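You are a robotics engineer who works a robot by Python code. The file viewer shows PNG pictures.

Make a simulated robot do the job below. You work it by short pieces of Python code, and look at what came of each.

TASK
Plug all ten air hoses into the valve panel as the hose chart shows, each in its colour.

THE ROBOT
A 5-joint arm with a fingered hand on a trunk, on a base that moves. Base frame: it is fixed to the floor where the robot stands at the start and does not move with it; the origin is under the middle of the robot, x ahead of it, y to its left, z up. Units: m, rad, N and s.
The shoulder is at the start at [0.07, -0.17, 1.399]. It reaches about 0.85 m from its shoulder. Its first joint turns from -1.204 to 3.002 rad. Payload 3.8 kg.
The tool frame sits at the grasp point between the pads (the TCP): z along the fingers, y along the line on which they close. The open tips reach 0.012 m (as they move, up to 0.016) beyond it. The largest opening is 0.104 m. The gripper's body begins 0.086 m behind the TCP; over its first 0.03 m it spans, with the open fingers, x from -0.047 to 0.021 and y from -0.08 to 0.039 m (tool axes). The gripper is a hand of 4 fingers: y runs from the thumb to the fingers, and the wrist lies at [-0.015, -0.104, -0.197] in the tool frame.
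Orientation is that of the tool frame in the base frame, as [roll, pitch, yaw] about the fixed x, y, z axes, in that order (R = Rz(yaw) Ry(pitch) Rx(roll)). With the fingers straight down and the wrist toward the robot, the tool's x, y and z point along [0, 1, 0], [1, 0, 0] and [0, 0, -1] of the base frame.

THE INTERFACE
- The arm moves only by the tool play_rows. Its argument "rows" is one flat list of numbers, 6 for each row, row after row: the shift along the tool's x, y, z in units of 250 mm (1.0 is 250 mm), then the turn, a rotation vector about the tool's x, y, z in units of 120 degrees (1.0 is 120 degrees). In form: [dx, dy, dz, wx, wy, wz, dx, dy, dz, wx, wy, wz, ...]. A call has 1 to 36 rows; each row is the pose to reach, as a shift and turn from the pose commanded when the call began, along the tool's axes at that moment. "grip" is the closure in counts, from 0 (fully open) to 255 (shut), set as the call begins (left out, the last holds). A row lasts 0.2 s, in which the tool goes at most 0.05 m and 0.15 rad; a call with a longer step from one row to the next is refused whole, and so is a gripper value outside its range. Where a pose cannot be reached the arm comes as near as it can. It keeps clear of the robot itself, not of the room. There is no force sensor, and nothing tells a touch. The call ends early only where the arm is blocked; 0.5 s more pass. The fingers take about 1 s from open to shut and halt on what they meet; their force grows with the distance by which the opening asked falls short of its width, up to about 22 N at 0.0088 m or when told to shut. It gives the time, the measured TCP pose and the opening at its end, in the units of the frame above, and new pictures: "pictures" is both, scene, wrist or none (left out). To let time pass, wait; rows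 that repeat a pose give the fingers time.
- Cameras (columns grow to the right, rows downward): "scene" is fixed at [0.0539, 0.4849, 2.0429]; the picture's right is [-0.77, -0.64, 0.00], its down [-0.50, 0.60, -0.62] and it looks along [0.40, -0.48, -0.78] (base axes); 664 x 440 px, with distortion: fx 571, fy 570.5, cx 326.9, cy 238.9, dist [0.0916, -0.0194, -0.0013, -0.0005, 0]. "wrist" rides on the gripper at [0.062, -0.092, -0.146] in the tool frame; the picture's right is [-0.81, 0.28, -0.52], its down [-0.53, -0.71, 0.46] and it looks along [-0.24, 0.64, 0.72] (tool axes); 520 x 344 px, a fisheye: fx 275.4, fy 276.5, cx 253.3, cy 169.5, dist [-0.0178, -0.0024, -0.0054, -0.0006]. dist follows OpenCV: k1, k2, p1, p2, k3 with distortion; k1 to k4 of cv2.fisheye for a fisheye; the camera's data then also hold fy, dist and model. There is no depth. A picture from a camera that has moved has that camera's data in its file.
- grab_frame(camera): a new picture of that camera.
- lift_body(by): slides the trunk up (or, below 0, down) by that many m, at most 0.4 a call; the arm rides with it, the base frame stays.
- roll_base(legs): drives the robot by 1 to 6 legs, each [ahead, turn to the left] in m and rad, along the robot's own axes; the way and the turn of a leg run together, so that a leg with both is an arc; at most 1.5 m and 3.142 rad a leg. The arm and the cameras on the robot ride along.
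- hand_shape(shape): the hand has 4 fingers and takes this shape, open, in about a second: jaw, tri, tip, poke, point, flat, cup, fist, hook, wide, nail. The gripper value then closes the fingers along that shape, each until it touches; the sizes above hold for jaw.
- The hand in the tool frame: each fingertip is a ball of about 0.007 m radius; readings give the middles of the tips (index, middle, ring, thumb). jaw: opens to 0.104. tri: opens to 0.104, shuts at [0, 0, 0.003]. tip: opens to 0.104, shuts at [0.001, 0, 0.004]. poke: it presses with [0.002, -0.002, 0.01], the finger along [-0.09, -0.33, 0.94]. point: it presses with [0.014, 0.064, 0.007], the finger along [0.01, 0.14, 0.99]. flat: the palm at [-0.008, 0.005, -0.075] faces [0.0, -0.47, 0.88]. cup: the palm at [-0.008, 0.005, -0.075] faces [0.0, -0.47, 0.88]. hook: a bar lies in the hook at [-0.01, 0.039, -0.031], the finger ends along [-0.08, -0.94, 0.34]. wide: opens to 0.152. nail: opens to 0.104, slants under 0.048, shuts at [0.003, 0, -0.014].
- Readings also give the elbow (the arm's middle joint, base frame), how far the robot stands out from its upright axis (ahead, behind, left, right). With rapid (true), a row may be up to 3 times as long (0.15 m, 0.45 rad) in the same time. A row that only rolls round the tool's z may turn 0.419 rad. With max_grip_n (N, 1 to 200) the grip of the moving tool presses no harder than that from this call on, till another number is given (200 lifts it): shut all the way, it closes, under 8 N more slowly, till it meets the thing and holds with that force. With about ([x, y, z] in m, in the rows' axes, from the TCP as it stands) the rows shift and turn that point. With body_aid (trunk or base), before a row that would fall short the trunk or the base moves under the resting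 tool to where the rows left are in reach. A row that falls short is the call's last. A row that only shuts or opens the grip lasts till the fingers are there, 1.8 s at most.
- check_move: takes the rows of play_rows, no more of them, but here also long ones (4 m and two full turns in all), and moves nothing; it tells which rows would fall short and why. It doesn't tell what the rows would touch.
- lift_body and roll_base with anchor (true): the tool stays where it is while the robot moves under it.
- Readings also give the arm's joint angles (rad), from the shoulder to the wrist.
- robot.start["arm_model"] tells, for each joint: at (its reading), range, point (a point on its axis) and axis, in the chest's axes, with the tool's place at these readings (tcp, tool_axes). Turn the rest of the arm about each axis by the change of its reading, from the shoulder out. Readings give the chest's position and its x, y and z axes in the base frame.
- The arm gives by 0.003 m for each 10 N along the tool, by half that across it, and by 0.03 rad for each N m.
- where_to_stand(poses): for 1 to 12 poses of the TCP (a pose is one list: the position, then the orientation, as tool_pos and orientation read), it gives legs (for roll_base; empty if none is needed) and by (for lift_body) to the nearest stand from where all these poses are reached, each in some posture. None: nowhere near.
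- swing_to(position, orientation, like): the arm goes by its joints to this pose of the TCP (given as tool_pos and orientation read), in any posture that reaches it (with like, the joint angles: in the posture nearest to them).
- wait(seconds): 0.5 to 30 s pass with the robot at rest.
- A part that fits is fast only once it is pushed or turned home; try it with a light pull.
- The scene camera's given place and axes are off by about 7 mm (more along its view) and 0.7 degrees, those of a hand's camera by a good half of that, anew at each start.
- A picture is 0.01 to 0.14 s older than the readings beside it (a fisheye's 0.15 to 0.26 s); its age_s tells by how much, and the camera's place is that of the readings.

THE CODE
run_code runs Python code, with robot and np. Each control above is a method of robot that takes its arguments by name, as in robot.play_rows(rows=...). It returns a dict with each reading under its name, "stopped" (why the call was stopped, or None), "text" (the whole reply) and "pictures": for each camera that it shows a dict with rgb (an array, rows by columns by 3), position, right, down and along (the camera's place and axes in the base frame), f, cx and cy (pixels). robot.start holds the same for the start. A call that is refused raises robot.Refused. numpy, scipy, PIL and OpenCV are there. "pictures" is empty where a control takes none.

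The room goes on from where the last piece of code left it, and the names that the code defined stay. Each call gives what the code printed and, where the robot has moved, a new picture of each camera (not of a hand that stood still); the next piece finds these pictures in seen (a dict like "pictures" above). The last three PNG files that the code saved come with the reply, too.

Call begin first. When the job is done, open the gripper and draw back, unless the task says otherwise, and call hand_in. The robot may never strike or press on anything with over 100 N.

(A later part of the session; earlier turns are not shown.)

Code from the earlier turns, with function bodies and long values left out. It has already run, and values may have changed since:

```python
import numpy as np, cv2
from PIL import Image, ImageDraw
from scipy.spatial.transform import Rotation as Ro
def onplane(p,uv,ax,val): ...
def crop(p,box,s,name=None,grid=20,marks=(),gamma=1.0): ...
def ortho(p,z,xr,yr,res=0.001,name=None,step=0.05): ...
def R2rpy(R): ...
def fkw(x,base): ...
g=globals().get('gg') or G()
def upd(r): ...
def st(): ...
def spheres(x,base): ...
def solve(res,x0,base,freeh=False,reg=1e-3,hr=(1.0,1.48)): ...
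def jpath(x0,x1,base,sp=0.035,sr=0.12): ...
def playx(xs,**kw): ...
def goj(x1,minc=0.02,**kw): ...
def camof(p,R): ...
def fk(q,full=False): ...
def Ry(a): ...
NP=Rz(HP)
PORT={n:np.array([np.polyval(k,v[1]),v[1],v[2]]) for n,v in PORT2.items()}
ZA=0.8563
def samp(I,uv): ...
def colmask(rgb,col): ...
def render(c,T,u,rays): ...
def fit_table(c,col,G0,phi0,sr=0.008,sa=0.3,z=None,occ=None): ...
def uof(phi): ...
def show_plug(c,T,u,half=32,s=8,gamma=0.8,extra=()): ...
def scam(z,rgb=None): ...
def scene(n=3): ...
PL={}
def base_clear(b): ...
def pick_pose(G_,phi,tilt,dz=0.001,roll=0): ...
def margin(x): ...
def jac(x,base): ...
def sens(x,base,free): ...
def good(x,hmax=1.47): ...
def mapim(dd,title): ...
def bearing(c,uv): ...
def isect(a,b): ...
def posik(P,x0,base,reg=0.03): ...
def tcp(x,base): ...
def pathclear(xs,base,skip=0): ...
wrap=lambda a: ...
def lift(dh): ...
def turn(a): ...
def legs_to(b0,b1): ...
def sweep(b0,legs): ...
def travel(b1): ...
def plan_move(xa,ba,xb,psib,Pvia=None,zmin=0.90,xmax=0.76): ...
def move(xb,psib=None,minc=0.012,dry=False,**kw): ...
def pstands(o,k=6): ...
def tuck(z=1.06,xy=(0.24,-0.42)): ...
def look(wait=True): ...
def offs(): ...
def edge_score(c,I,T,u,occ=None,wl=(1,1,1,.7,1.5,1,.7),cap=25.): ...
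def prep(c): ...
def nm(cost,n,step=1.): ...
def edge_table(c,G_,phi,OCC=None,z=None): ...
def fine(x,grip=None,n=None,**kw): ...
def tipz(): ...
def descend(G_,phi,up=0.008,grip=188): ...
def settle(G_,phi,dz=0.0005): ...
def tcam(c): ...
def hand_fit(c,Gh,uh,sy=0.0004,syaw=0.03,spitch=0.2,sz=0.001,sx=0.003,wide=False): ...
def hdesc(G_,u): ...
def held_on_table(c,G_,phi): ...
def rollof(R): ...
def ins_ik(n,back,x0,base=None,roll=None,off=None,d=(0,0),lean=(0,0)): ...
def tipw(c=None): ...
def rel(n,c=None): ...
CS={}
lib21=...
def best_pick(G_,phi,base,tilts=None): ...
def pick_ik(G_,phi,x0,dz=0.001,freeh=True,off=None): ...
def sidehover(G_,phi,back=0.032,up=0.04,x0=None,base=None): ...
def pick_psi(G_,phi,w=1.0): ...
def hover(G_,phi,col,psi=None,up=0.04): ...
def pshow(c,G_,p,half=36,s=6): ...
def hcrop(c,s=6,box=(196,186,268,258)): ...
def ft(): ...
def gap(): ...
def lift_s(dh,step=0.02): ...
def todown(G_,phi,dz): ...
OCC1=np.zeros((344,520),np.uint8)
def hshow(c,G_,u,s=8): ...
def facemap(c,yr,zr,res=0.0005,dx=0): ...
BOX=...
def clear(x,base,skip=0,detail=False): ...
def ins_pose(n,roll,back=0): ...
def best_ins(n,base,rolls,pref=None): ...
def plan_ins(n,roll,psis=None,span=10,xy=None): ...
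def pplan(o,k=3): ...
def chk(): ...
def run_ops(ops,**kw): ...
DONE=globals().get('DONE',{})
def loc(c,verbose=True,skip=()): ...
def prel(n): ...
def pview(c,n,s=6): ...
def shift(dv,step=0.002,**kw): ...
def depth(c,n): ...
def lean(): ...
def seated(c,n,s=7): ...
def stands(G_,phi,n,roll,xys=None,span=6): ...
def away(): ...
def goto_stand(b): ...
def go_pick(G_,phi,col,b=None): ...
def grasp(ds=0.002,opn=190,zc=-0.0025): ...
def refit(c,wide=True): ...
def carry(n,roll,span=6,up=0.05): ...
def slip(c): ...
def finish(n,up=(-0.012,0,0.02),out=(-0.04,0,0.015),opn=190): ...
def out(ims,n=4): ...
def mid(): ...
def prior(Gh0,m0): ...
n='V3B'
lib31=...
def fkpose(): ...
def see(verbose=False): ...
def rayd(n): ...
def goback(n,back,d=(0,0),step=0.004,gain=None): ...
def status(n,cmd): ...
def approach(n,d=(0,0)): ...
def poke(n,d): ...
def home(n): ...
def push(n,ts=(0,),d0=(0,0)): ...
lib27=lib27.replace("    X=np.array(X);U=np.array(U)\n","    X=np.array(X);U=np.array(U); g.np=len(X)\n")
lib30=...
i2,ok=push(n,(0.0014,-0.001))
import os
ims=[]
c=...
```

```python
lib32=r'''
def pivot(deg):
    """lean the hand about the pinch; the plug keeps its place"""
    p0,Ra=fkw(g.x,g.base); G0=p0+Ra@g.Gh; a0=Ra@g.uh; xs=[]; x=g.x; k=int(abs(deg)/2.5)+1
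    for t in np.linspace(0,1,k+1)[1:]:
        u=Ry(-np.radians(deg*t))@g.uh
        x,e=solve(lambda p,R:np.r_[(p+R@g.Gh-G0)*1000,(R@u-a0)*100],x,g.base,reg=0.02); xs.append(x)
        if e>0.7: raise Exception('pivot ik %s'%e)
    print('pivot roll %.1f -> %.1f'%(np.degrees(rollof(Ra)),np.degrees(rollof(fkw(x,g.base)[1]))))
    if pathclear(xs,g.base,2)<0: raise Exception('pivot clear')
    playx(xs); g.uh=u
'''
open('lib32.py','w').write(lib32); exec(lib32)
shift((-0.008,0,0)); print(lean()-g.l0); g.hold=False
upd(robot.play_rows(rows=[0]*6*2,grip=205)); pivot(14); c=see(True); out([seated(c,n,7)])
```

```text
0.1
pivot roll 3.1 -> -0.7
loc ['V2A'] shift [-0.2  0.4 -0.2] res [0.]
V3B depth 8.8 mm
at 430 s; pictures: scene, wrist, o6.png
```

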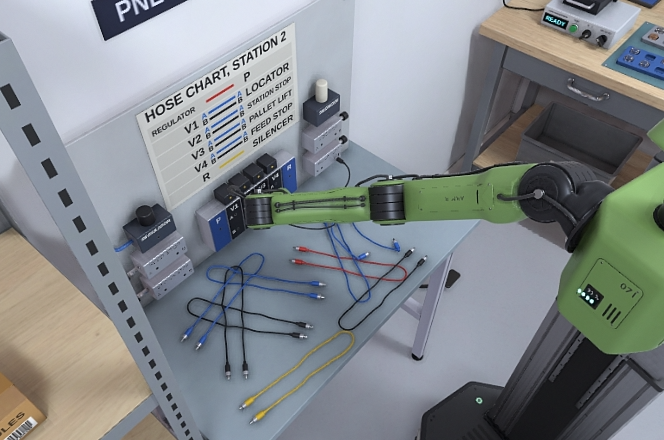

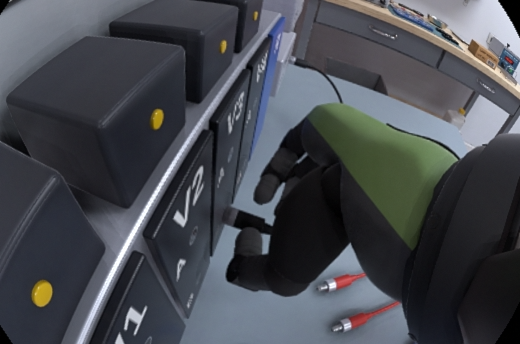

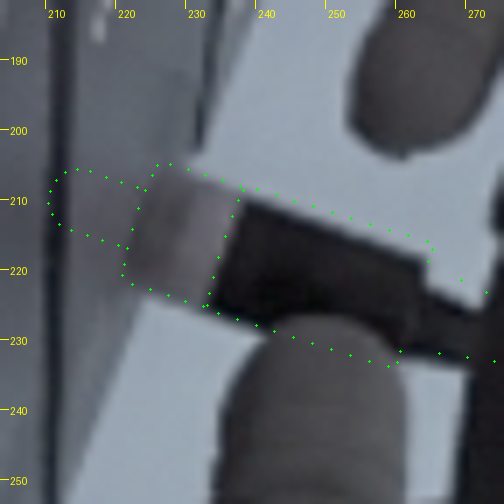

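```python
upd(robot.play_rows(rows=[0]*6*2,grip=190)); shift((-0.012,0,0.02),step=.005); shift((-0.04,0,0.015),step=.01); DONE[n]='black'; c=see(True); im=seated(c,n,5)
g.sp,g.sr=0.04,0.13; away(); lift(max(0,1.40-g.x[5])); tuck()
lib33=r'''
def tablemap(name=None,xr=(0.38,0.86),yr=(-0.6,0.32),res=0.0008,pl=None):
    g.S=scene(); im=ortho(g.S,ZA,xr,yr,res); d=ImageDraw.Draw(im); f=lambda X:((yr[1]-X[1])/res,(xr[1]-X[0])/res)
    for key,(G_,p_,col) in (pl or {}).items():
        d.line([f(G_+.03*uof(p_)),f(G_+.05*uof(p_))],fill='magenta'); d.text(f(G_+.06*uof(p_)),key,fill='white')
    g.k+=1; im.save(name or 'o%d.png'%g.k); return im
def find(col,xy,deg,sr=0.012,sa=0.35):
    G_,p=fit_table(g.S,col,xy,np.radians(deg),sr=sr,sa=sa); print(col,G_[:2],round(np.degrees(p))); return G_,p,col
'''
open('lib33.py','w').write(lib33); exec(lib33)
tablemap(); out([im])
```

```text
loc ['R', 'V1A', 'V1B', 'V2A', 'V2B', 'V3A', 'V4A', 'V4B'] shift [-0.3  0.2  0.7] res [0.1 0.  0.  0.  0.1 0.1 0.1 0.3]
V3B depth 8.6 mm
at 440 s; pictures: scene, wrist, o7.png, o8.png
```

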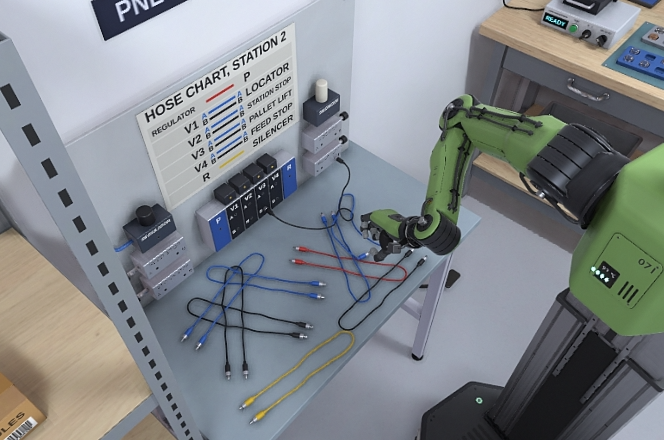

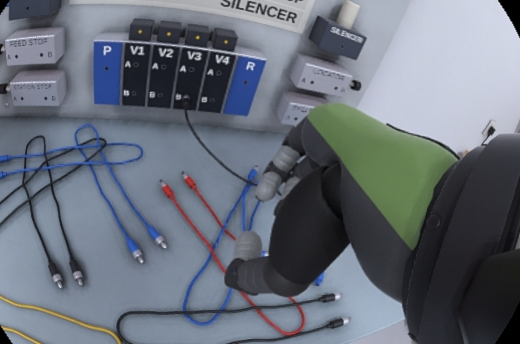

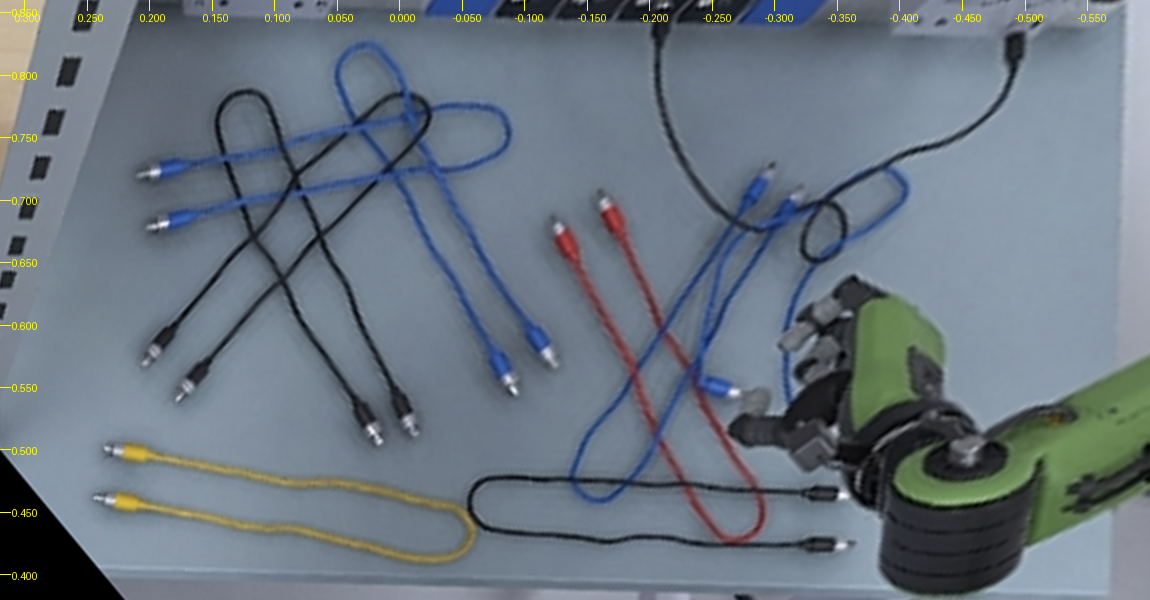

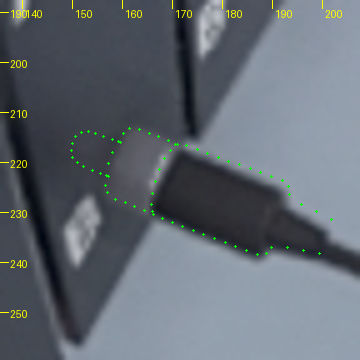

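```python
g.tilt=23; UN=np.array([np.cos(.33),0,np.sin(.33)])
BOX.append(((.015,.18,1.09),(.1,.36,1.122))); BLO=np.array([b[0] for b in BOX]); BHI=np.array([b[1] for b in BOX])
lib34=r'''
def plugspheres():
    P=[];r=[]
    for n in DONE:
        for s,rr in ((.006,.006),(.014,.006),(.022,.006),(.031,.004),(.042,.003)): P.append(PORT[n]-NP[:,0]*s); r.append(rr)
    return np.array(P).reshape(-1,3),np.array(r)
_clear0=globals().get('_clear0') or clear
def clear(x,base,skip=0,detail=False):
    d0=_clear0(x,base,skip,detail); P,rr,_=spheres(x,base); Q,r=plugspheres()
    d=(np.linalg.norm(P[:,None]-Q[None],axis=2)-r[None]).min(1)-rr
    if detail: return np.minimum(d0,d)
    return min(d0,d.min()+(0.002 if skip==2 else 0))
'''
open('lib34.py','w').write(lib34); exec(lib34)
pk=find('blue',PL['bM1'][0],-34); pstands(stands(*pk[:2],'PALA',-6),4)
for k in ('kF1','kF2','kB1','kA1','bB1'):
    print(k); pstands(stands(*PL[k][:2],'V2B',-8),2)
```

```text
blue [ 0.7061 -0.2829] -33
2.54 [ 0.06 -0.08  0.77] 0.7 [ 0.25  0.64  0.93 -1.68  2.73  1.38] [ 0.18  0.82  1.01 -1.39  2.15  1.38] -6
2.66 [ 0.06 -0.15  0.84] 0.77 [ 0.27  0.61  1.03 -1.84  2.79  1.36] [ 0.16  0.81  1.13 -1.55  2.22  1.38] -6
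2.8 [ 0.06 -0.    0.63] 0.56 [ 0.25  0.7   1.11 -1.79  2.59  1.32] [ 0.29  0.86  1.04 -1.4   1.96  1.33] -6
3.27 [ 0.06 -0.23  0.98] 0.91 [ 0.35  0.58  0.78 -1.73  2.9   1.4 ] [ 0.14  0.77  1.05 -1.55  2.34  1.41] -6
kF1
4.78 [ 0.   -0.08  0.28] 1.12 [ 0.53  0.28  0.66 -1.91 -2.89  1.42] [ 0.36  0.88  0.82 -1.64  2.28  1.35] -8
6.5 [0.06 0.22 0.14] 0.56 [ 0.61  0.67  0.47 -1.75  2.91  1.34] [ 0.38  0.92  1.31 -1.73  1.87  1.23] -8
kF2
4.51 [0.06 0.22 0.07] 0.56 [ 0.45  0.6   0.63 -1.71  2.91  1.38] [ 0.38  0.92  1.31 -1.73  1.87  1.23] -8
5.29 [0.   0.22 0.14] 0.7 [ 0.57  0.68  0.62 -1.83  2.86  1.32] [ 0.46  0.97  0.9  -1.47  1.88  1.26] -8
kB1
3.14 [ 0.06 -0.15  1.05] 1.19 [-0.85  2.17  1.69  0.84  1.54  1.13] [ 0.26  0.78  0.94 -1.74  2.45  1.4 ] -8
3.36 [ 0.06 -0.08  0.91] 1.05 [-0.91  2.22  1.72  0.85  1.43  1.14] [ 0.2   0.79  1.13 -1.8   2.38  1.38] -8
kA1
3.27 [ 0.06 -0.15  1.19] 1.19 [-0.76  2.11  1.88 -0.17  2.6   1.12] [ 0.26  0.78  0.94 -1.74  2.45  1.4 ] -8
3.28 [ 0.06 -0.23  1.33] 1.33 [-0.81  2.11  1.75 -0.15  2.7   1.13] [ 0.36  0.79  0.74 -1.7   2.49  1.4 ] -8
bB1
3.79 [ 0.06 -0.15  0.91] 1.19 [-1.    2.16  1.55  0.97  1.35  1.16] [ 0.26  0.78  0.94 -1.74  2.45  1.4 ] -8
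3.88 [ 0.06 -0.23  1.05] 1.33 [-0.95  2.1   1.53  0.94  1.44  1.16] [ 0.36  0.79  0.74 -1.7   2.49  1.4 ] -8
at 440 s; pictures: none, as the robot has not moved
```

```python
im=go_pick(*pk,(0.06,-0.08,0.77)); st(); out([im])
```

```text
move tlatlatla clear 0.064 box [ 0.53 -0.27  0.96] [ 0.68 -0.22  1.08]
plug [ 0.7081 -0.2829  0.8563] -32.6
p [ 0.6818 -0.2682  0.8807] rpy [179.3 -23.1 -33.1] x [ 0.164   0.611   1.101  -1.791   2.786   1.4108] base [ 0.0597 -0.0817  0.773 ] w 0.0969
at 458 s; pictures: scene, wrist, o9.png
```

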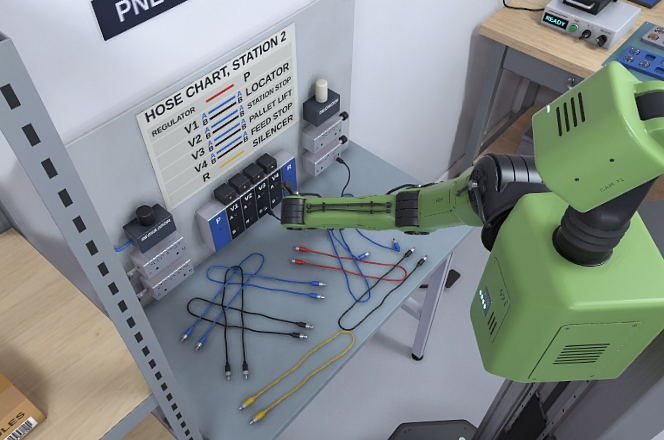

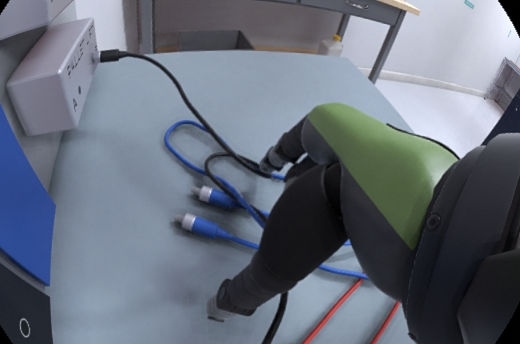

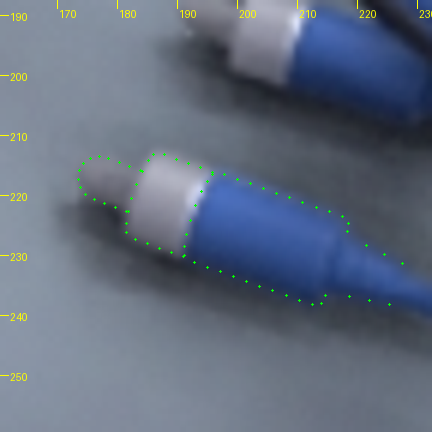

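```python
lib30=lib30.replace("print('down2',tipz())\n","print('down2',tipz())\n    if np.mean(tipz())>0.8588 or max(tipz())>0.8602: out(ims+[pshow(c,G3,p3,s=5)]); raise Exception('tips not down')\n").replace("def grasp(ds=0.002,opn=190,zc=-0.0025):","def grasp(ds=0.002,opn=195,zc=-0.0025,dy=0.0):").replace("Gg=G2-ds*uof(p2);","Gg=G2-ds*uof(p2)+dy*uof(p2+np.pi/2);").replace("Gg=G3-ds*uof(p3)\n","Gg=G3-ds*uof(p3)+dy*uof(p3+np.pi/2)\n").replace("max_grip_n=18","max_grip_n=22").replace("np.array([np.cos(.33),0,np.sin(.33)])","np.array([np.cos(.32),0,np.sin(.32)])")
open('lib30.py','w').write(lib30); exec(lib30); exec(lib31)
t=CS['nail',200]; print(onplane(t,(273,173),0,0.004),onplane(t,(290,147),0,0.005),onplane(t,(243,268),0,0.003))
ims=grasp(opn=202,dy=0.001); out(ims)
```

```text
[ 0.004   0.0288 -0.0227] [ 0.005   0.0418 -0.0388] [ 0.003  -0.0398 -0.0215]
refit [ 0.2 -0.8  0. ] 1.6
down [-0.  -0.   0.   0.1  1.2 -0. ] [0.865, 0.8655]
down2 [0.8665, 0.8669]
Traceback (most recent call last):
  File "code71", line 5, in <module>
    ims=grasp(opn=202,dy=0.001); out(ims)
Exception: tips not down
at 469 s; pictures: scene, wrist, o10.png
```

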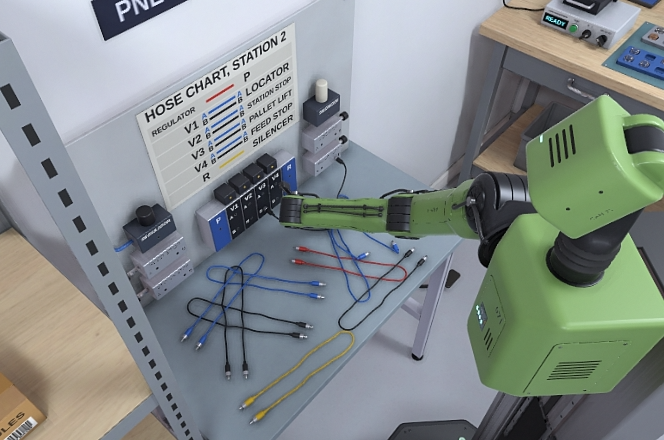

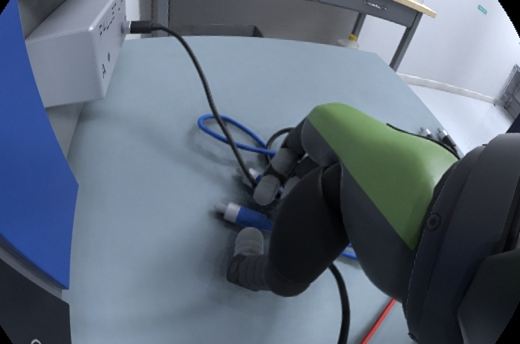

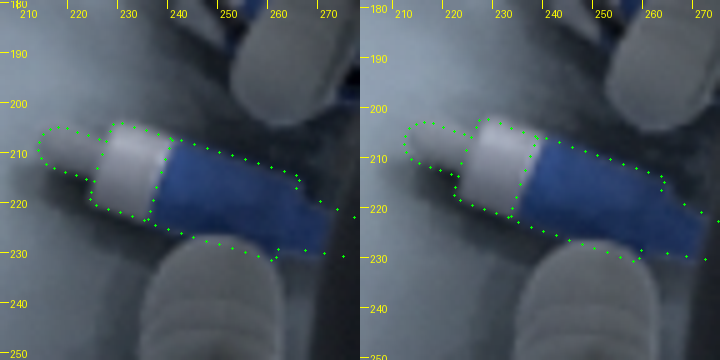

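```python
print(ft(),g.r['fingertips'],np.degrees(R2rpy(g.Re)),g.cax[:,2])
lift(0.03); upd(robot.play_rows(rows=[0]*6,grip=0)); lift(0.03)
x=sidehover(g.pk[0],g.pk[1],back=0.13,up=0.07); goj(x,0.01); c=look()
ortho(c,0.854,(0.52,0.78),(-0.42,-0.16),0.0003,'p.png',step=0.02)
```

```text
idx [  2.8  18.3 -14.1] th [  2.2 -18.4 -14.8] gap 36.7 [[0.0028, 0.0183, -0.0141], [-0.0072, -0.0034, -0.0472], [-0.0254, -0.0069, -0.0547], [0.0022, -0.0184, -0.0148]] [179.906  -22.8584 -30.9569] [-0.0036  0.0024  1.    ]
at 479 s; pictures: scene, wrist, p.png
```

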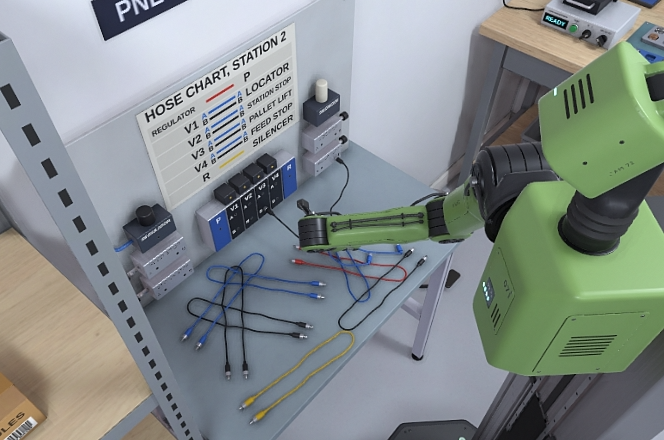

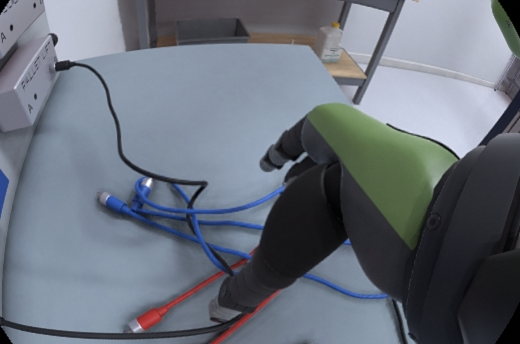

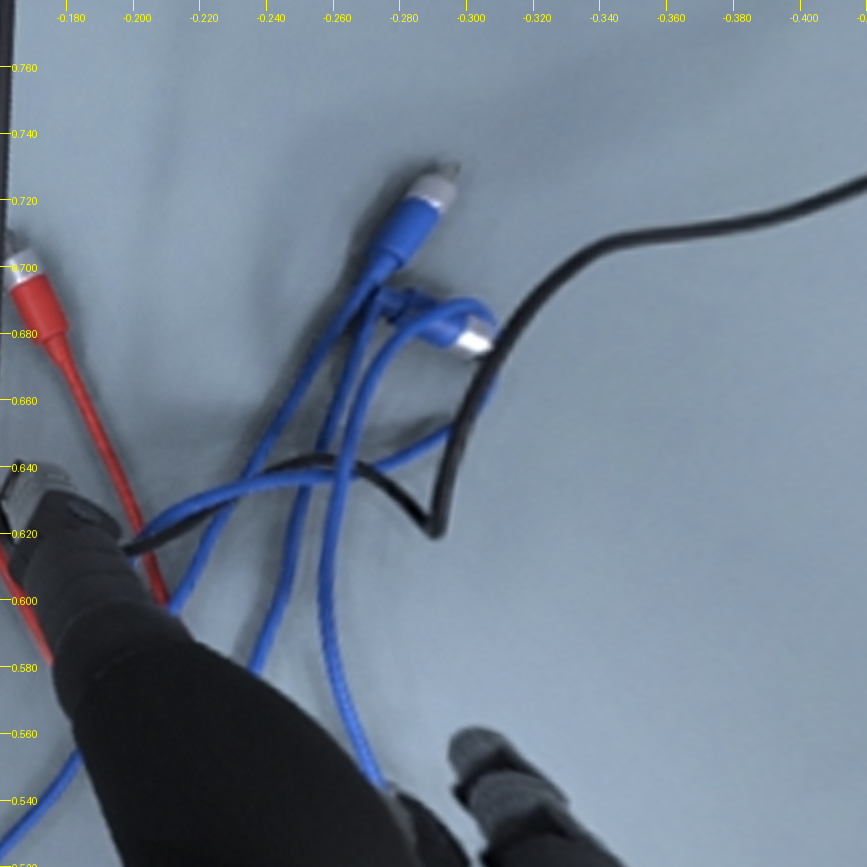

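```python
st(); print(g.r['fingertips'])
S=scene(); out([crop(c,(0,100,400,344),2.5,gamma=.6),crop(S,(250,150,420,290),5,gamma=.8)],1)
```

```text
p [ 0.6026 -0.2174  0.9114] rpy [-176.5  -23.9  -32.5] x [-0.056   0.527   1.552  -1.977   2.93    1.4317] base [ 0.0597 -0.0817  0.773 ] w 0.0984
[[0.0009, 0.0585, 0.0028], [-0.0072, -0.0034, -0.0472], [-0.0254, -0.0069, -0.0547], [-0.0021, -0.0588, 0.0018]]
at 482 s; pictures: o11.png
```

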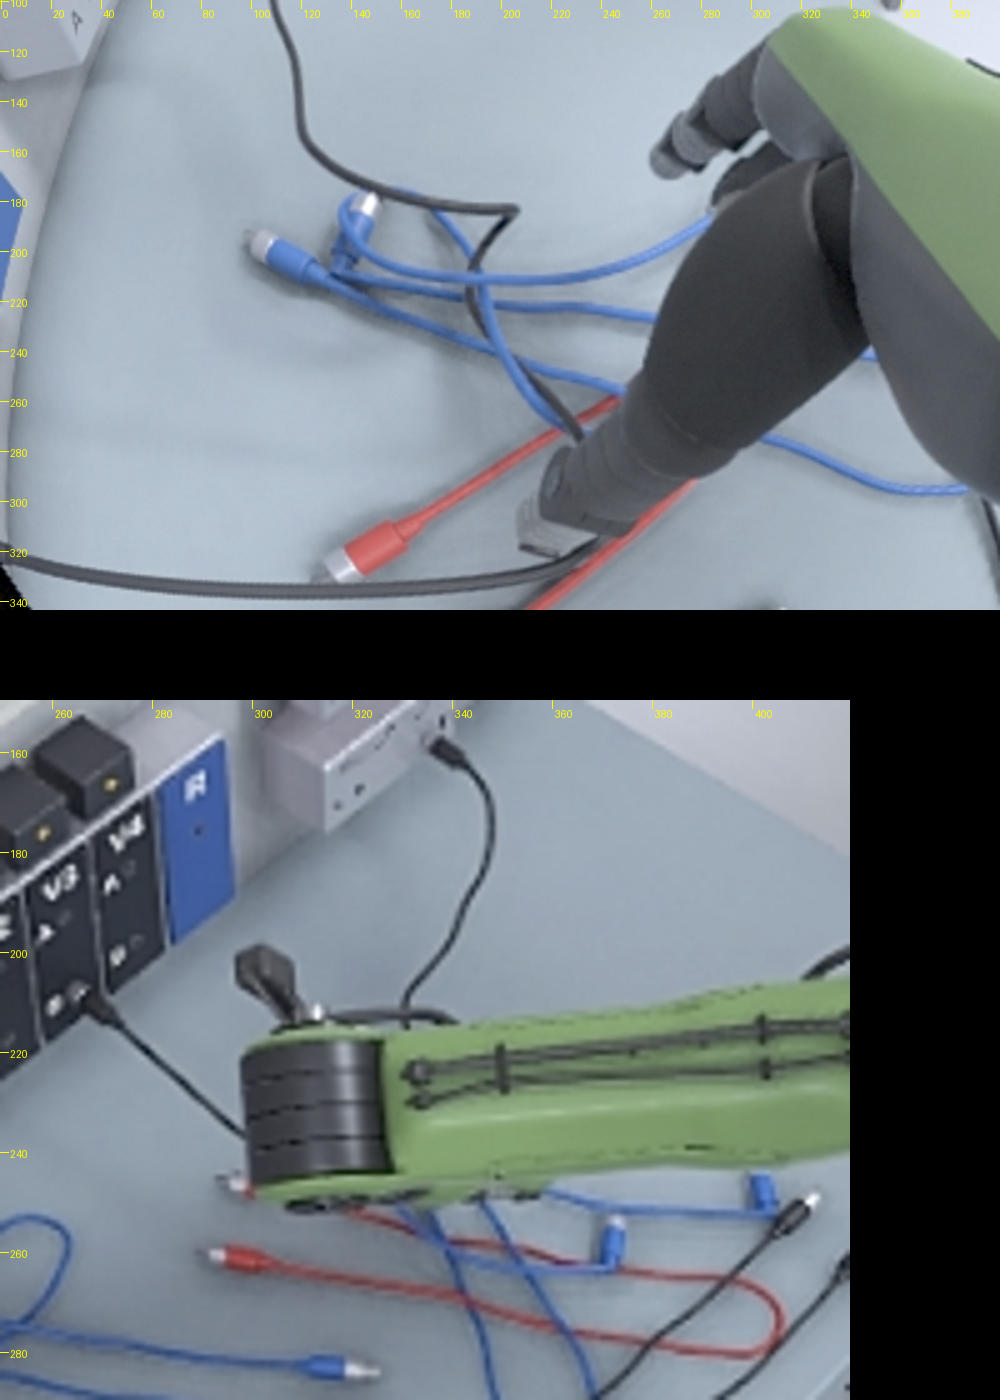

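```python
P=tcp(g.x,g.base); goj(posik(P+[0.04,-0.01,0.015],g.x,g.base)[0],0.01); lift(0.05); c=look(); i1=crop(c,(0,0,520,344),1.3,gamma=.7)
P=tcp(g.x,g.base); goj(posik(P+[0,0,0.05],g.x,g.base)[0],0.01); c=look(); out([i1,crop(c,(0,0,520,344),1.3,gamma=.7)]); st()
```

```text
p [ 0.6452 -0.229   1.0258] rpy [-172.2  -32.5  -29.5] x [-0.098   0.656   1.714  -1.979   2.946   1.4841] base [ 0.0597 -0.0817  0.773 ] w 0.0984
at 488 s; pictures: scene, wrist, o12.png
```

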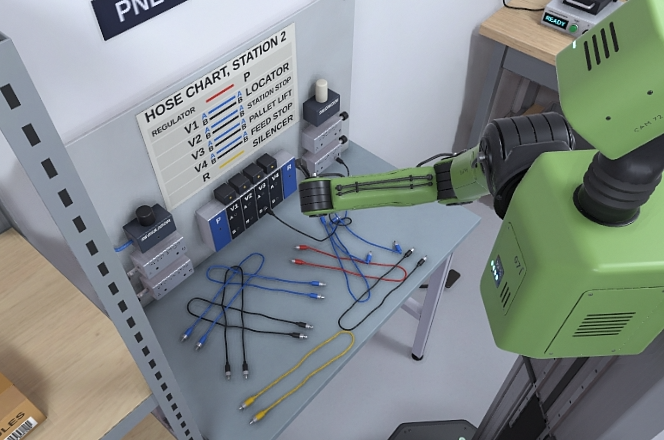

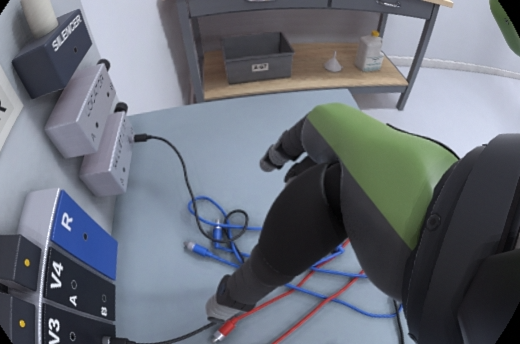

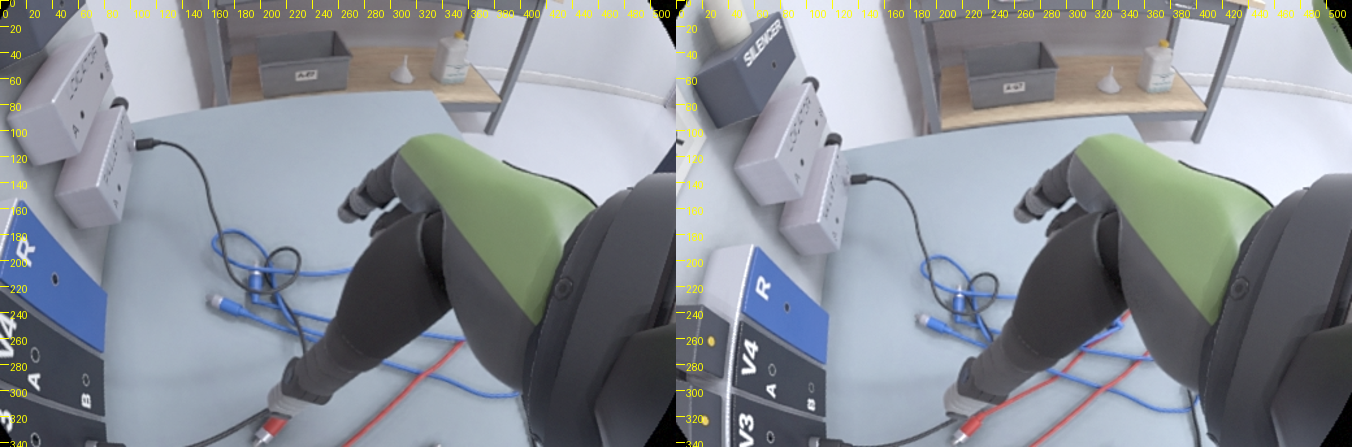

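```python
lib21=lib21.replace("move(x,b[2]); upd(robot.play_rows(rows=[0]*6,grip=0)); lift(-dh); c=look()","upd(robot.play_rows(rows=[0]*6,grip=190)); move(x,b[2]); lift(-dh); c=look()").replace("sr=0.006,occ=OCC0); G2,p2=edge_table(c,G1,p1,OCC0)","sr=0.006,occ=OCC1); G2,p2=edge_table(c,G1,p1,OCC1)").replace("back=0.032","back=0.036")
open('lib21.py','w').write(lib21); exec(lib21)
lib30=lib30.replace("    if np.mean(tipz())>0.858:\n","    if 0.858<np.mean(tipz())<0.861:\n").replace("out(ims+[pshow(c,G3,p3,s=5)]); raise","out(ims+[pshow(c,G3,p3,s=5)]); lift(0.02); raise")
open('lib30.py','w').write(lib30); exec(lib30); exec(lib31)
upd(robot.play_rows(rows=[0]*6,grip=190))
tablemap(xr=(0.38,0.8),yr=(-0.58,-0.1),res=0.0005)
```

```text
at 490 s; pictures: scene, wrist, o13.png
```

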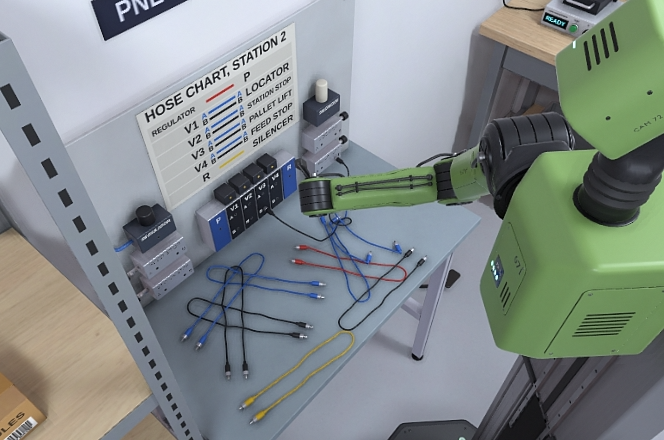

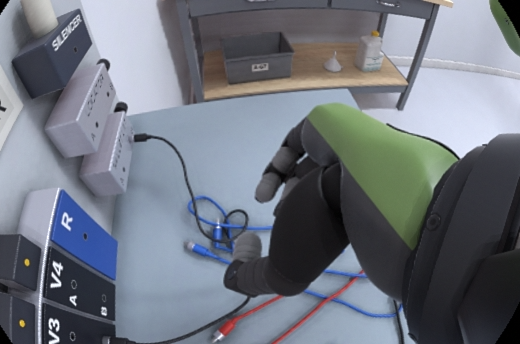

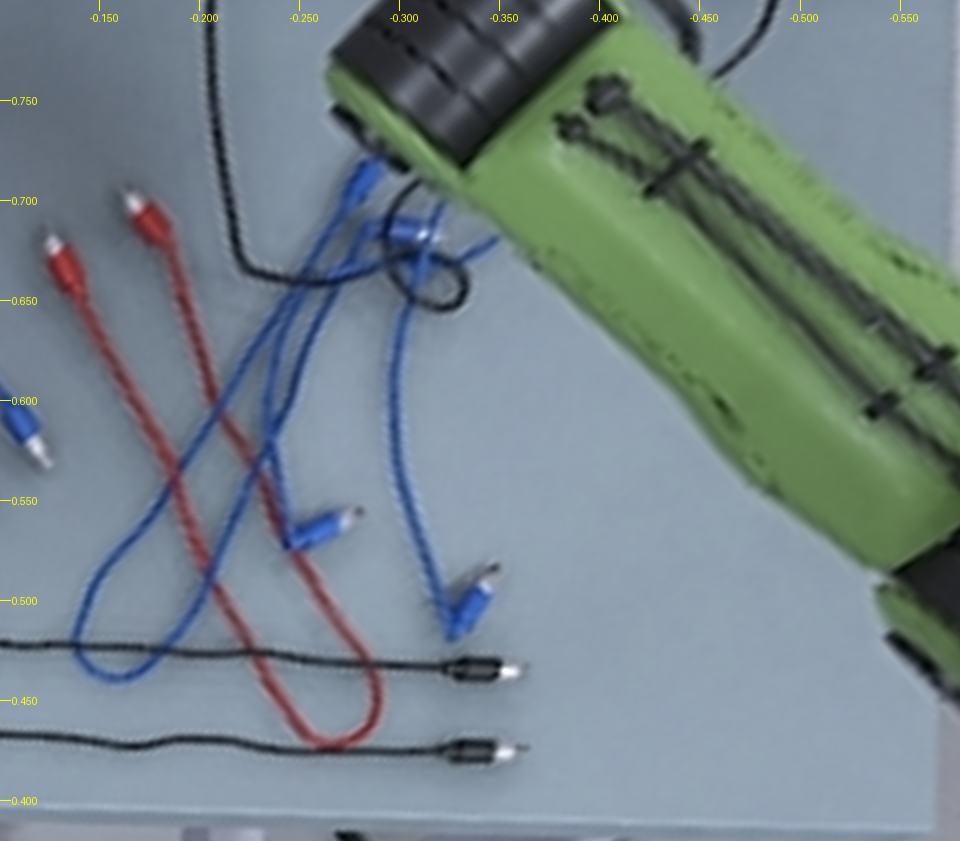

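```python
g.tilt=22
p1=find('blue',(0.536,-0.26),-65,sr=0.004); p2=find('blue',(0.497,-0.337),-33,sr=0.004)
XY=[tuple(g.base[:2])]+[(x,y) for x in(-0.18,-0.12,-0.06,0,0.06) for y in np.arange(-0.3,0.3,0.075)]
for p in (p1,p2): pstands(stands(*p[:2],'PALA',-6,XY),4); print()
```

```text
blue [ 0.5348 -0.2578] -68
blue [ 0.4955 -0.3333] -37
4.61 [0.06 0.15 0.35] 0.42 [ 0.29  0.54  0.81 -1.7   2.91  1.42] [ 0.64  0.95  0.73 -1.22  1.57  1.23] -6

2.3 [0.06 0.08 0.42] 0.42 [-0.2   0.61  1.29 -1.51  2.75  1.44] [ 0.54  0.91  1.07 -1.5   1.66  1.21] -6
2.49 [0.06 0.   0.49] 0.49 [-0.26  0.57  1.51 -1.72  2.84  1.42] [ 0.42  0.88  1.22 -1.62  1.81  1.24] -6
2.9 [0.   0.   0.49] 0.63 [-0.09  0.6   1.39 -1.74  2.75  1.4 ] [ 0.54  0.96  0.83 -1.4   1.78  1.24] -6
3.01 [ 0.   -0.07  0.63] 0.7 [-0.11  0.53  1.35 -1.75  2.89  1.42] [ 0.44  0.92  0.94 -1.5   1.92  1.27] -6
at 490 s; pictures: none, as the robot has not moved
```

```python
lib35=r'''
g.rev=False
def th(p): return p+np.pi*g.rev
def hover(G_,phi,col,psi=None,up=0.04):
    b=np.array([g.base[0],g.base[1],g.base[2] if psi is None else psi]); v=best_pick(G_,th(phi),b)
    if v is None: raise Exception('no pick here')
    x=v[1].copy(); x[5]+=up; x=sidehover(G_,th(phi),x0=x,base=b,back=0.036+0.006*g.rev); dh=min(0.08,1.485-x[5]); x[5]+=dh
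    if dh<0.06: xa=posik(tcp(x,b)+[0,0,0.06-dh],x,b)[0]
    upd(robot.play_rows(rows=[0]*6,grip=190))
    if dh<0.06: move(xa,b[2]); goj(x,0.005)
    else: move(x,b[2])
    lift(-dh); c=look()
    G1,p1=fit_table(c,col,G_,phi,sr=0.006,occ=OCC1); G2,p2=edge_table(c,G1,p1,OCC1); print('plug',G2,np.degrees(p2).round(1),'moved',((G2-G_)*1000).round(1))
    return c,G2,p2
def go_pick(G_,phi,col,b=None):
    g.sp,g.sr=0.04,0.13
    if b is not None: goto_stand(b)
    away(); o=pick_psi(G_,th(phi),0)
    if not o: raise Exception('no pick heading')
    psi=min(o,key=lambda a:a[0]+2*abs(a[1]-(g.base[2] if b is None else b[2])))[1]
    c,G2,p2=hover(G_,phi,col,psi); g.pk=(G2,p2,col); return pshow(c,G2,p2,s=5)
def grasp(ds=0.002,opn=195,zc=-0.0025,dy=0.0,force=22):
    G2,p2,col=g.pk; tg=lambda G_,p:G_-ds*uof(p)+dy*uof(p+np.pi/2); Gg=tg(G2,p2); g.sp,g.sr=0.02,0.09
    x,e=pick_ik(Gg,th(p2),np.r_[g.x[:5],g.x[5]-0.04],dz=0,off=offs())
    if np.abs(e[:3]).max()>.5 or abs(e[3])>2.5 or abs(e[4])>4 or abs(e[5])>4: raise Exception('poor ik %s'%e)
    if g.x[5]-x[5]<0.03: lift(min(x[5]+0.035,1.487)-g.x[5])
    upd(robot.play_rows(rows=[0]*6,grip=opn)); playx(jpath(g.x,np.r_[x[:5],g.x[5]],g.base,0.015,0.08)); lift(x[5]+0.009-g.x[5]); c=look()
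    G3,p3=fit_table(c,col,G2,p2,sr=0.002,sa=.05,occ=OCC1); G3,p3=edge_table(c,G3,p3,OCC1); print('refit',((G3-G2)*1000).round(1),np.degrees(p3-p2).round(1))
    if np.linalg.norm(G3-G2)>0.004 or abs(p3-p2)>0.12: G3,p3=G2,p2; print('kept hover fit')
    ims=[pshow(c,G3,p3,s=5)]; Gg=tg(G3,p3); t3=th(p3)
    two=lambda:(lambda x:(x,*pick_ik(Gg,t3,x,dz=zc,freeh=False,off=offs())))(pick_ik(Gg,t3,g.x,dz=0.006,freeh=False,off=offs())[0])
    x,x2,e2=two()
    if abs(e2[4])>2.5 or abs(e2[3])>1.5 or abs(e2[5])>3:
        xf,ef=pick_ik(Gg,t3,g.x,dz=0,off=offs()); print('trunk fix',e2.round(1),round(xf[5]-g.x[5],4))
        if xf[5]-g.x[5]<-0.006: fine(pick_ik(Gg,t3,g.x,dz=0.005+g.x[5]-xf[5],freeh=False,off=offs())[0])
        if abs(xf[5]-g.x[5])>0.005: lift(xf[5]-g.x[5]); look()
        x,x2,e2=two()
    playx(jpath(g.x,x,g.base,.004,.03)+jpath(x,x2,g.base,.003,.03)); c=look(); print('down',e2.round(1),tipz())
    if 0.858<np.mean(tipz())<0.861:
        fine(pick_ik(Gg,t3,g.x,dz=np.mean(tipz())-ZA-0.002,freeh=False,off=offs())[0]); c=look(); print('down2',tipz())
    if np.mean(tipz())>0.8588 or max(tipz())>0.8602: out(ims+[pshow(c,G3,p3,s=5)]); lift(0.025); raise Exception('tips not down')
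    upd(robot.play_rows(rows=[0]*6*5,grip=255,max_grip_n=10)); cg=look(); m0=mid()
    Gh0,uh0=held_on_table(cg,G3,p3); print('shut',ft(),hdesc(Gh0,uh0)); ims.append(hshow(cg,Gh0,uh0,5))
    lift(0.008); lift(0.014); upd(robot.play_rows(rows=[0]*6*2,grip=255,max_grip_n=force)); c=look()
    g.G0=prior(Gh0,m0); g.u0=uh0
    g.Gh,g.uh=hand_fit(c,g.G0,uh0); print('up',ft(),hdesc(g.Gh,g.uh)); ims.append(hshow(c,g.Gh,g.uh,5))
    g.hold=True; chk(); g.G0,g.u0=g.Gh.copy(),g.uh.copy()
    return ims
def place(G_,phi,psi=None,up=0.05):
    """set the held plug down with its sleeve at G_, pointing along phi"""
    G_=np.array([G_[0],G_[1],ZA]); o=pick_psi(G_,th(phi),1.0)
    if psi is not None: o.sort(key=lambda a:a[0]+3*abs(a[1]-psi))
    _,psi,x=o[0]; x=x.copy(); dh=min(up,1.487-x[5]); x[5]+=dh
    lift(min(up-0.015,1.487-g.x[5])); chk(); move(x,psi); look()
    x,e=pick_ik(G_,th(phi),np.r_[g.x[:5],g.x[5]-dh],dz=0.002,off=offs()); fine(x); lift(x[5]+0.004-g.x[5]); look()
    fine(pick_ik(G_,th(phi),g.x,dz=0.002,freeh=False,off=offs())[0]); look(); print('placed',tipz())
    g.hold=False; upd(robot.play_rows(rows=[0]*6*2,grip=195)); lift(min(0.07,1.487-g.x[5]))
def stands2(Ga,pa,Gb,pb,xys):
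    o=[]
    for xy in xys:
        bs=[(xy[0],xy[1],a) for a in np.radians(np.arange(0,125,4))]; bs=[b for b in bs if base_clear(b)>0.02]
        A=[(b,best_pick(Ga,th(pa),b,(g.tilt,))) for b in bs]; A=[a for a in A if a[1]]
        if not A: continue
        B=[(b,best_pick(Gb,th(pb),b,(g.tilt,))) for b in bs]; B=[a for a in B if a[1]]
        mv=0.35*(np.linalg.norm(np.array(xy)-g.base[:2])>0.01)
        c=[(mv+v[0]+w[0]+abs(b2[2]-b[2])*1.2+0.15*np.abs(v[1]-w[1]).sum(),b,b2[2],v,w) for b,v in A for b2,w in B]
        if c: o.append(min(c,key=lambda a:a[0]))
    o.sort(key=lambda a:a[0]); return o
'''
open('lib35.py','w').write(lib35); exec(lib35)
g.rev=True; g.tilt=5
for Gb,pb in [((0.53,-0.40),-150),((0.53,-0.40),180),((0.52,-0.275),180),((0.56,-0.42),-20),((0.56,-0.42),0)]:
    print(Gb,pb); pstands(stands2(p1[0],p1[1],np.array([*Gb,ZA]),np.radians(pb),XY),2)
```

```text
(0.53, -0.4) -150
2.73 [ 0.06 -0.15  0.84] 0.84 [-0.73  0.75  1.63 -0.35  1.14  1.44] [-0.69  0.71  1.61 -1.19  2.3   1.44] 5
3.03 [ 0.06 -0.3   0.98] 1.05 [-0.89  1.27  2.28 -1.    1.79  1.27] [-0.62  0.61  1.78 -1.52  2.4   1.42] 5
(0.53, -0.4) 180
3.25 [ 0.06 -0.15  0.84] 0.63 [-0.73  0.75  1.63 -0.35  1.14  1.44] [-0.3   0.56  1.5  -1.55  2.3   1.44] 5
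3.31 [ 0.   -0.3   1.05] 0.84 [-0.89  1.28  2.01 -0.77  1.85  1.32] [-0.11  0.5   1.42 -1.74  2.38  1.43] 5
(0.52, -0.275) 180
3.02 [ 0.06 -0.15  0.84] 0.84 [-0.73  0.75  1.63 -0.35  1.14  1.44] [-0.31  0.48  1.65 -1.79  2.48  1.43] 5
3.14 [ 0.06 -0.07  0.77] 0.7 [-0.8   0.85  1.54 -0.18  1.19  1.44] [-0.33  0.53  1.65 -1.71  2.37  1.42] 5
(0.56, -0.42) -20
3.09 [-0.12 -0.22  0.56] 0.63 [-0.95  2.35  1.78 -0.25  2.54  1.16] [-0.89  1.92  1.07  0.94  1.5   1.13] 5
3.47 [-0.06 -0.3   1.19] 1.4 [-0.83  1.11  1.63 -0.5   1.79  1.38] [-0.89  0.92  0.54  0.99  1.11  1.38] 5
(0.56, -0.42) 0
3.74 [-0.12 -0.3   0.7 ] 0.77 [-1.05  2.37  1.77 -0.37  2.67  1.19] [-0.94  1.91  1.01  1.1   1.3   1.14] 5
3.76 [-0.12 -0.22  0.56] 0.77 [-0.95  2.35  1.78 -0.25  2.54  1.16] [-0.99  1.83  0.8   1.29  1.21  1.13] 5
at 490 s; pictures: none, as the robot has not moved
```

```python
g.rev=False; g.tilt=22
XY2=[(x,y) for x in(-0.06,0,0.06,0.1) for y in np.arange(-0.45,0.1,0.075)]
for pb in (-160,-175,170): print(pb); pstands(stands(np.array([0.53,-0.39,ZA]),np.radians(pb),'PALA',-6,XY2),2)
g.rev=True; g.tilt=5
o=stands2(p1[0],p1[1],np.array([0.53,-0.39,ZA]),np.radians(-170),XY); pstands(o,3)
im=go_pick(*p1,o[0][1]); out([im])
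```

```text
-160
3.73 [ 0.   -0.38  0.7 ] 1.12 [-0.93  2.21  1.51  1.04  1.38  1.13] [ 0.4   0.86  0.88 -1.71  2.28  1.32] -6
3.97 [ 0.06 -0.3   0.49] 0.98 [-0.95  2.33  1.68  0.96  1.27  1.14] [ 0.18  0.76  1.1  -1.69  2.37  1.39] -6
-175
3.46 [ 0.   -0.3   0.56] 0.98 [-0.9   2.16  1.52  0.99  1.46  1.13] [ 0.38  0.88  1.05 -1.77  2.18  1.29] -6
3.52 [ 0.   -0.38  0.7 ] 1.12 [-0.9   2.09  1.59  0.85  1.52  1.15] [ 0.4   0.86  0.88 -1.71  2.28  1.32] -6
170
3.38 [ 0.06 -0.07  0.21] 0.63 [-1.    2.16  1.33  1.17  1.33  1.14] [ 0.24  0.84  1.16 -1.55  2.05  1.33] -6
3.42 [ 0.   -0.38  1.75] 1.12 [-0.93  0.7   0.47  1.22  1.21  1.39] [ 0.4   0.86  0.88 -1.71  2.28  1.32] -6
3.14 [ 0.06 -0.15  0.84] 0.7 [-0.73  0.75  1.63 -0.35  1.14  1.44] [-0.4   0.59  1.57 -1.48  2.27  1.44] 5
3.22 [-0.18 -0.07  0.49] 0.49 [-0.91  2.16  1.39  0.2   2.29  1.14] [ 0.5   0.75  1.12 -1.63  1.54  1.23] 5
3.23 [ 0.   -0.3   1.05] 0.91 [-0.89  1.28  2.01 -0.77  1.85  1.32] [-0.19  0.53  1.45 -1.65  2.33  1.44] 5
move altaltalt clear 0.088 box [ 0.54 -0.3   0.95] [ 0.55 -0.25  1.05]
plug [ 0.5353 -0.2584  0.8563] -64.0 moved [ 0.4 -0.6  0. ]
at 508 s; pictures: scene, wrist, o14.png
```

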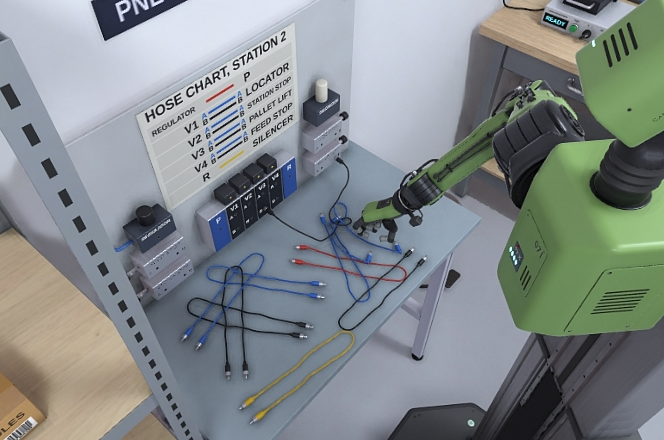

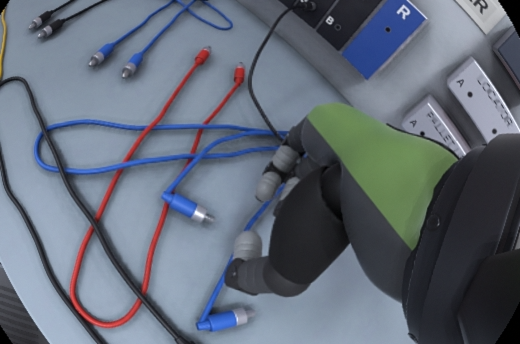

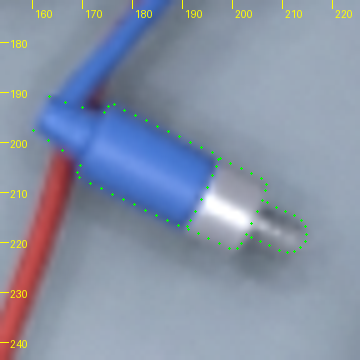

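```python
ims=grasp(ds=-0.003,opn=200,force=14); place((0.53,-0.39),np.radians(-172),0.7); out(ims); away(); tablemap(xr=(0.38,0.8),yr=(-0.58,-0.1),res=0.0007)
```

```text
refit [ 0.1 -0.2  0. ] -1.4
down [-0.  -0.   0.  -0.3  1.3 -0.2] [0.8561, 0.8581]
shut idx [  4.4  10.  -14.6] th [  3.5 -12.  -17.9] gap 22.3 G [  6.3  -3.4 -14.4] tilt -176.7 yaw 5.7 tip [-19.6  -0.8 -15.8]
priors [  5.2  -3.8 -13.3] [  5.2  -2.6 -12.4]
up idx [  4.1   8.9 -14.6] th [  1.7 -11.8 -15.7] gap 20.9 G [  6.1  -3.1 -13.9] tilt -171.7 yaw 6.1 tip [-19.5  -0.3 -17.6]
move tlatla clear 0.048 box [ 0.52 -0.39  0.91] [ 0.53 -0.27  0.92]
placed [0.8584, 0.859]
at 537 s; pictures: scene, wrist, o15.png, o16.png
```

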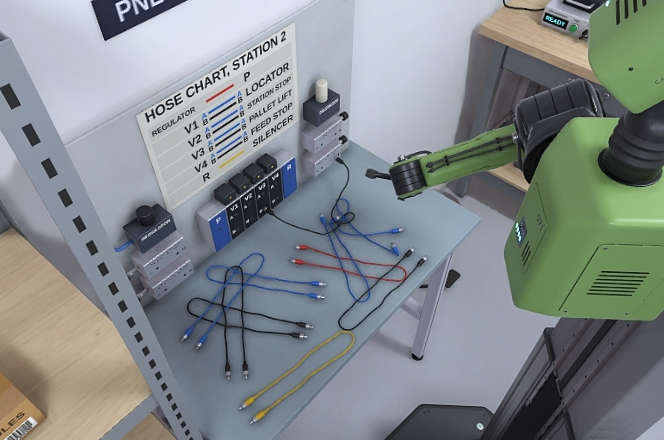

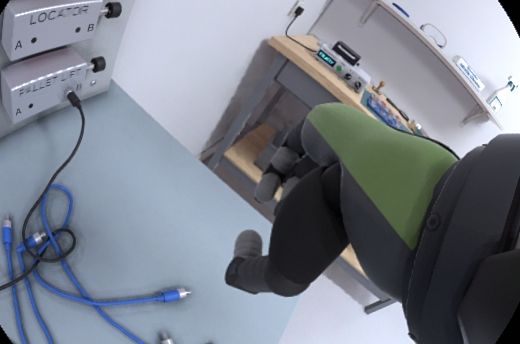

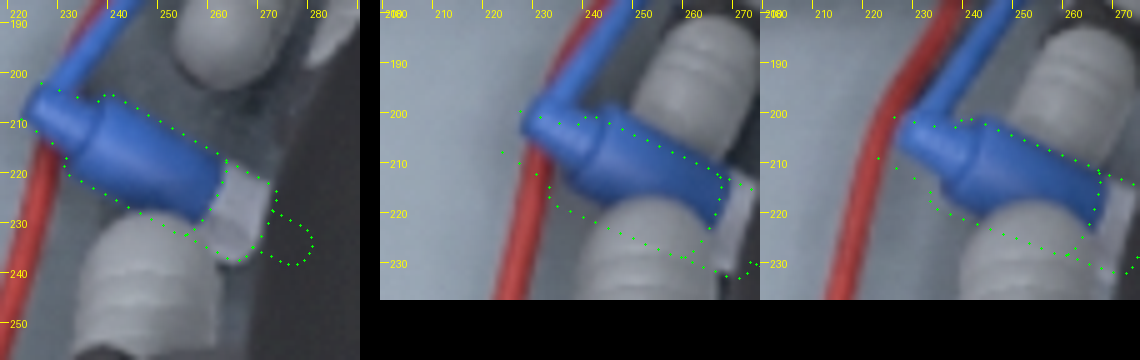

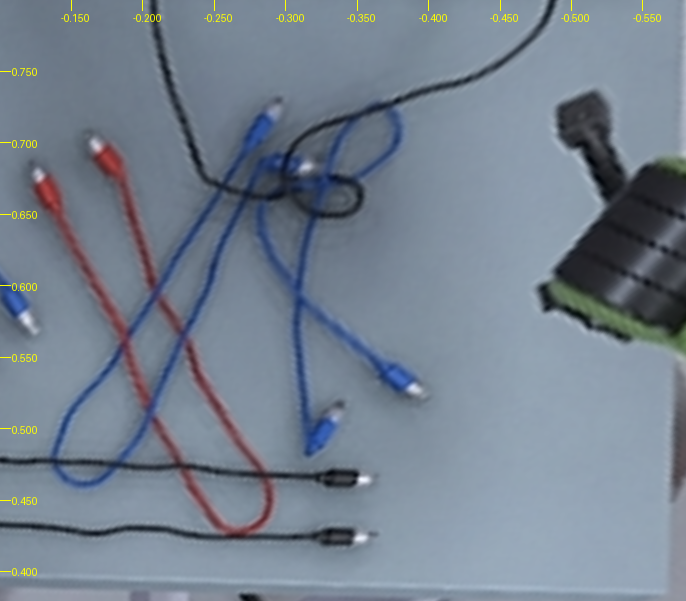

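```python
g.rev=False; g.tilt=22
p1=find('blue',(0.534,-0.38),-122,sr=0.005)
for tl in (22,15,28):
    o=[]
    for x in (-0.2,-0.13,-0.06,0,0.06,0.12):
        for y in np.arange(-0.65,0.3,0.06):
            for a in np.radians(np.arange(-40,150,3)):
                b=(x,y,a)
                if base_clear(b)<0.02: continue
                v=best_pick(p1[0],p1[1],b,(tl,))
                if v: o.append((v[0],b,v[1]))
    o.sort(key=lambda a:a[0]); print(tl,len(o))
    for a in o[:6]: print(round(a[0],2),np.round(a[1],2),a[2].round(2))
```

```text
blue [ 0.5363 -0.3768] -127
22 2
1.71 [ 0.   -0.65  1.34] [-1.04  2.1   1.12  1.34  1.29  1.13]
1.79 [ 0.   -0.59  1.19] [-1.04  2.21  1.24  1.3   1.24  1.12]
15 6
2.62 [ 0.   -0.65  1.29] [-0.99  2.13  1.23  1.19  1.23  1.14]
2.87 [ 0.   -0.65  1.34] [-1.04  2.06  1.22  1.16  1.19  1.16]
2.97 [ 0.   -0.59  1.19] [-1.03  2.17  1.32  1.13  1.15  1.16]
3.08 [ 0.   -0.53  1.03] [-1.02  2.28  1.39  1.13  1.1   1.14]
3.65 [ 0.   -0.47  0.93] [-1.07  2.31  1.41  1.11  1.01  1.16]
4.14 [ 0.   -0.41  0.77] [-1.06  2.42  1.43  1.16  0.96  1.14]
28 0
at 537 s; pictures: none, as the robot has not moved
```

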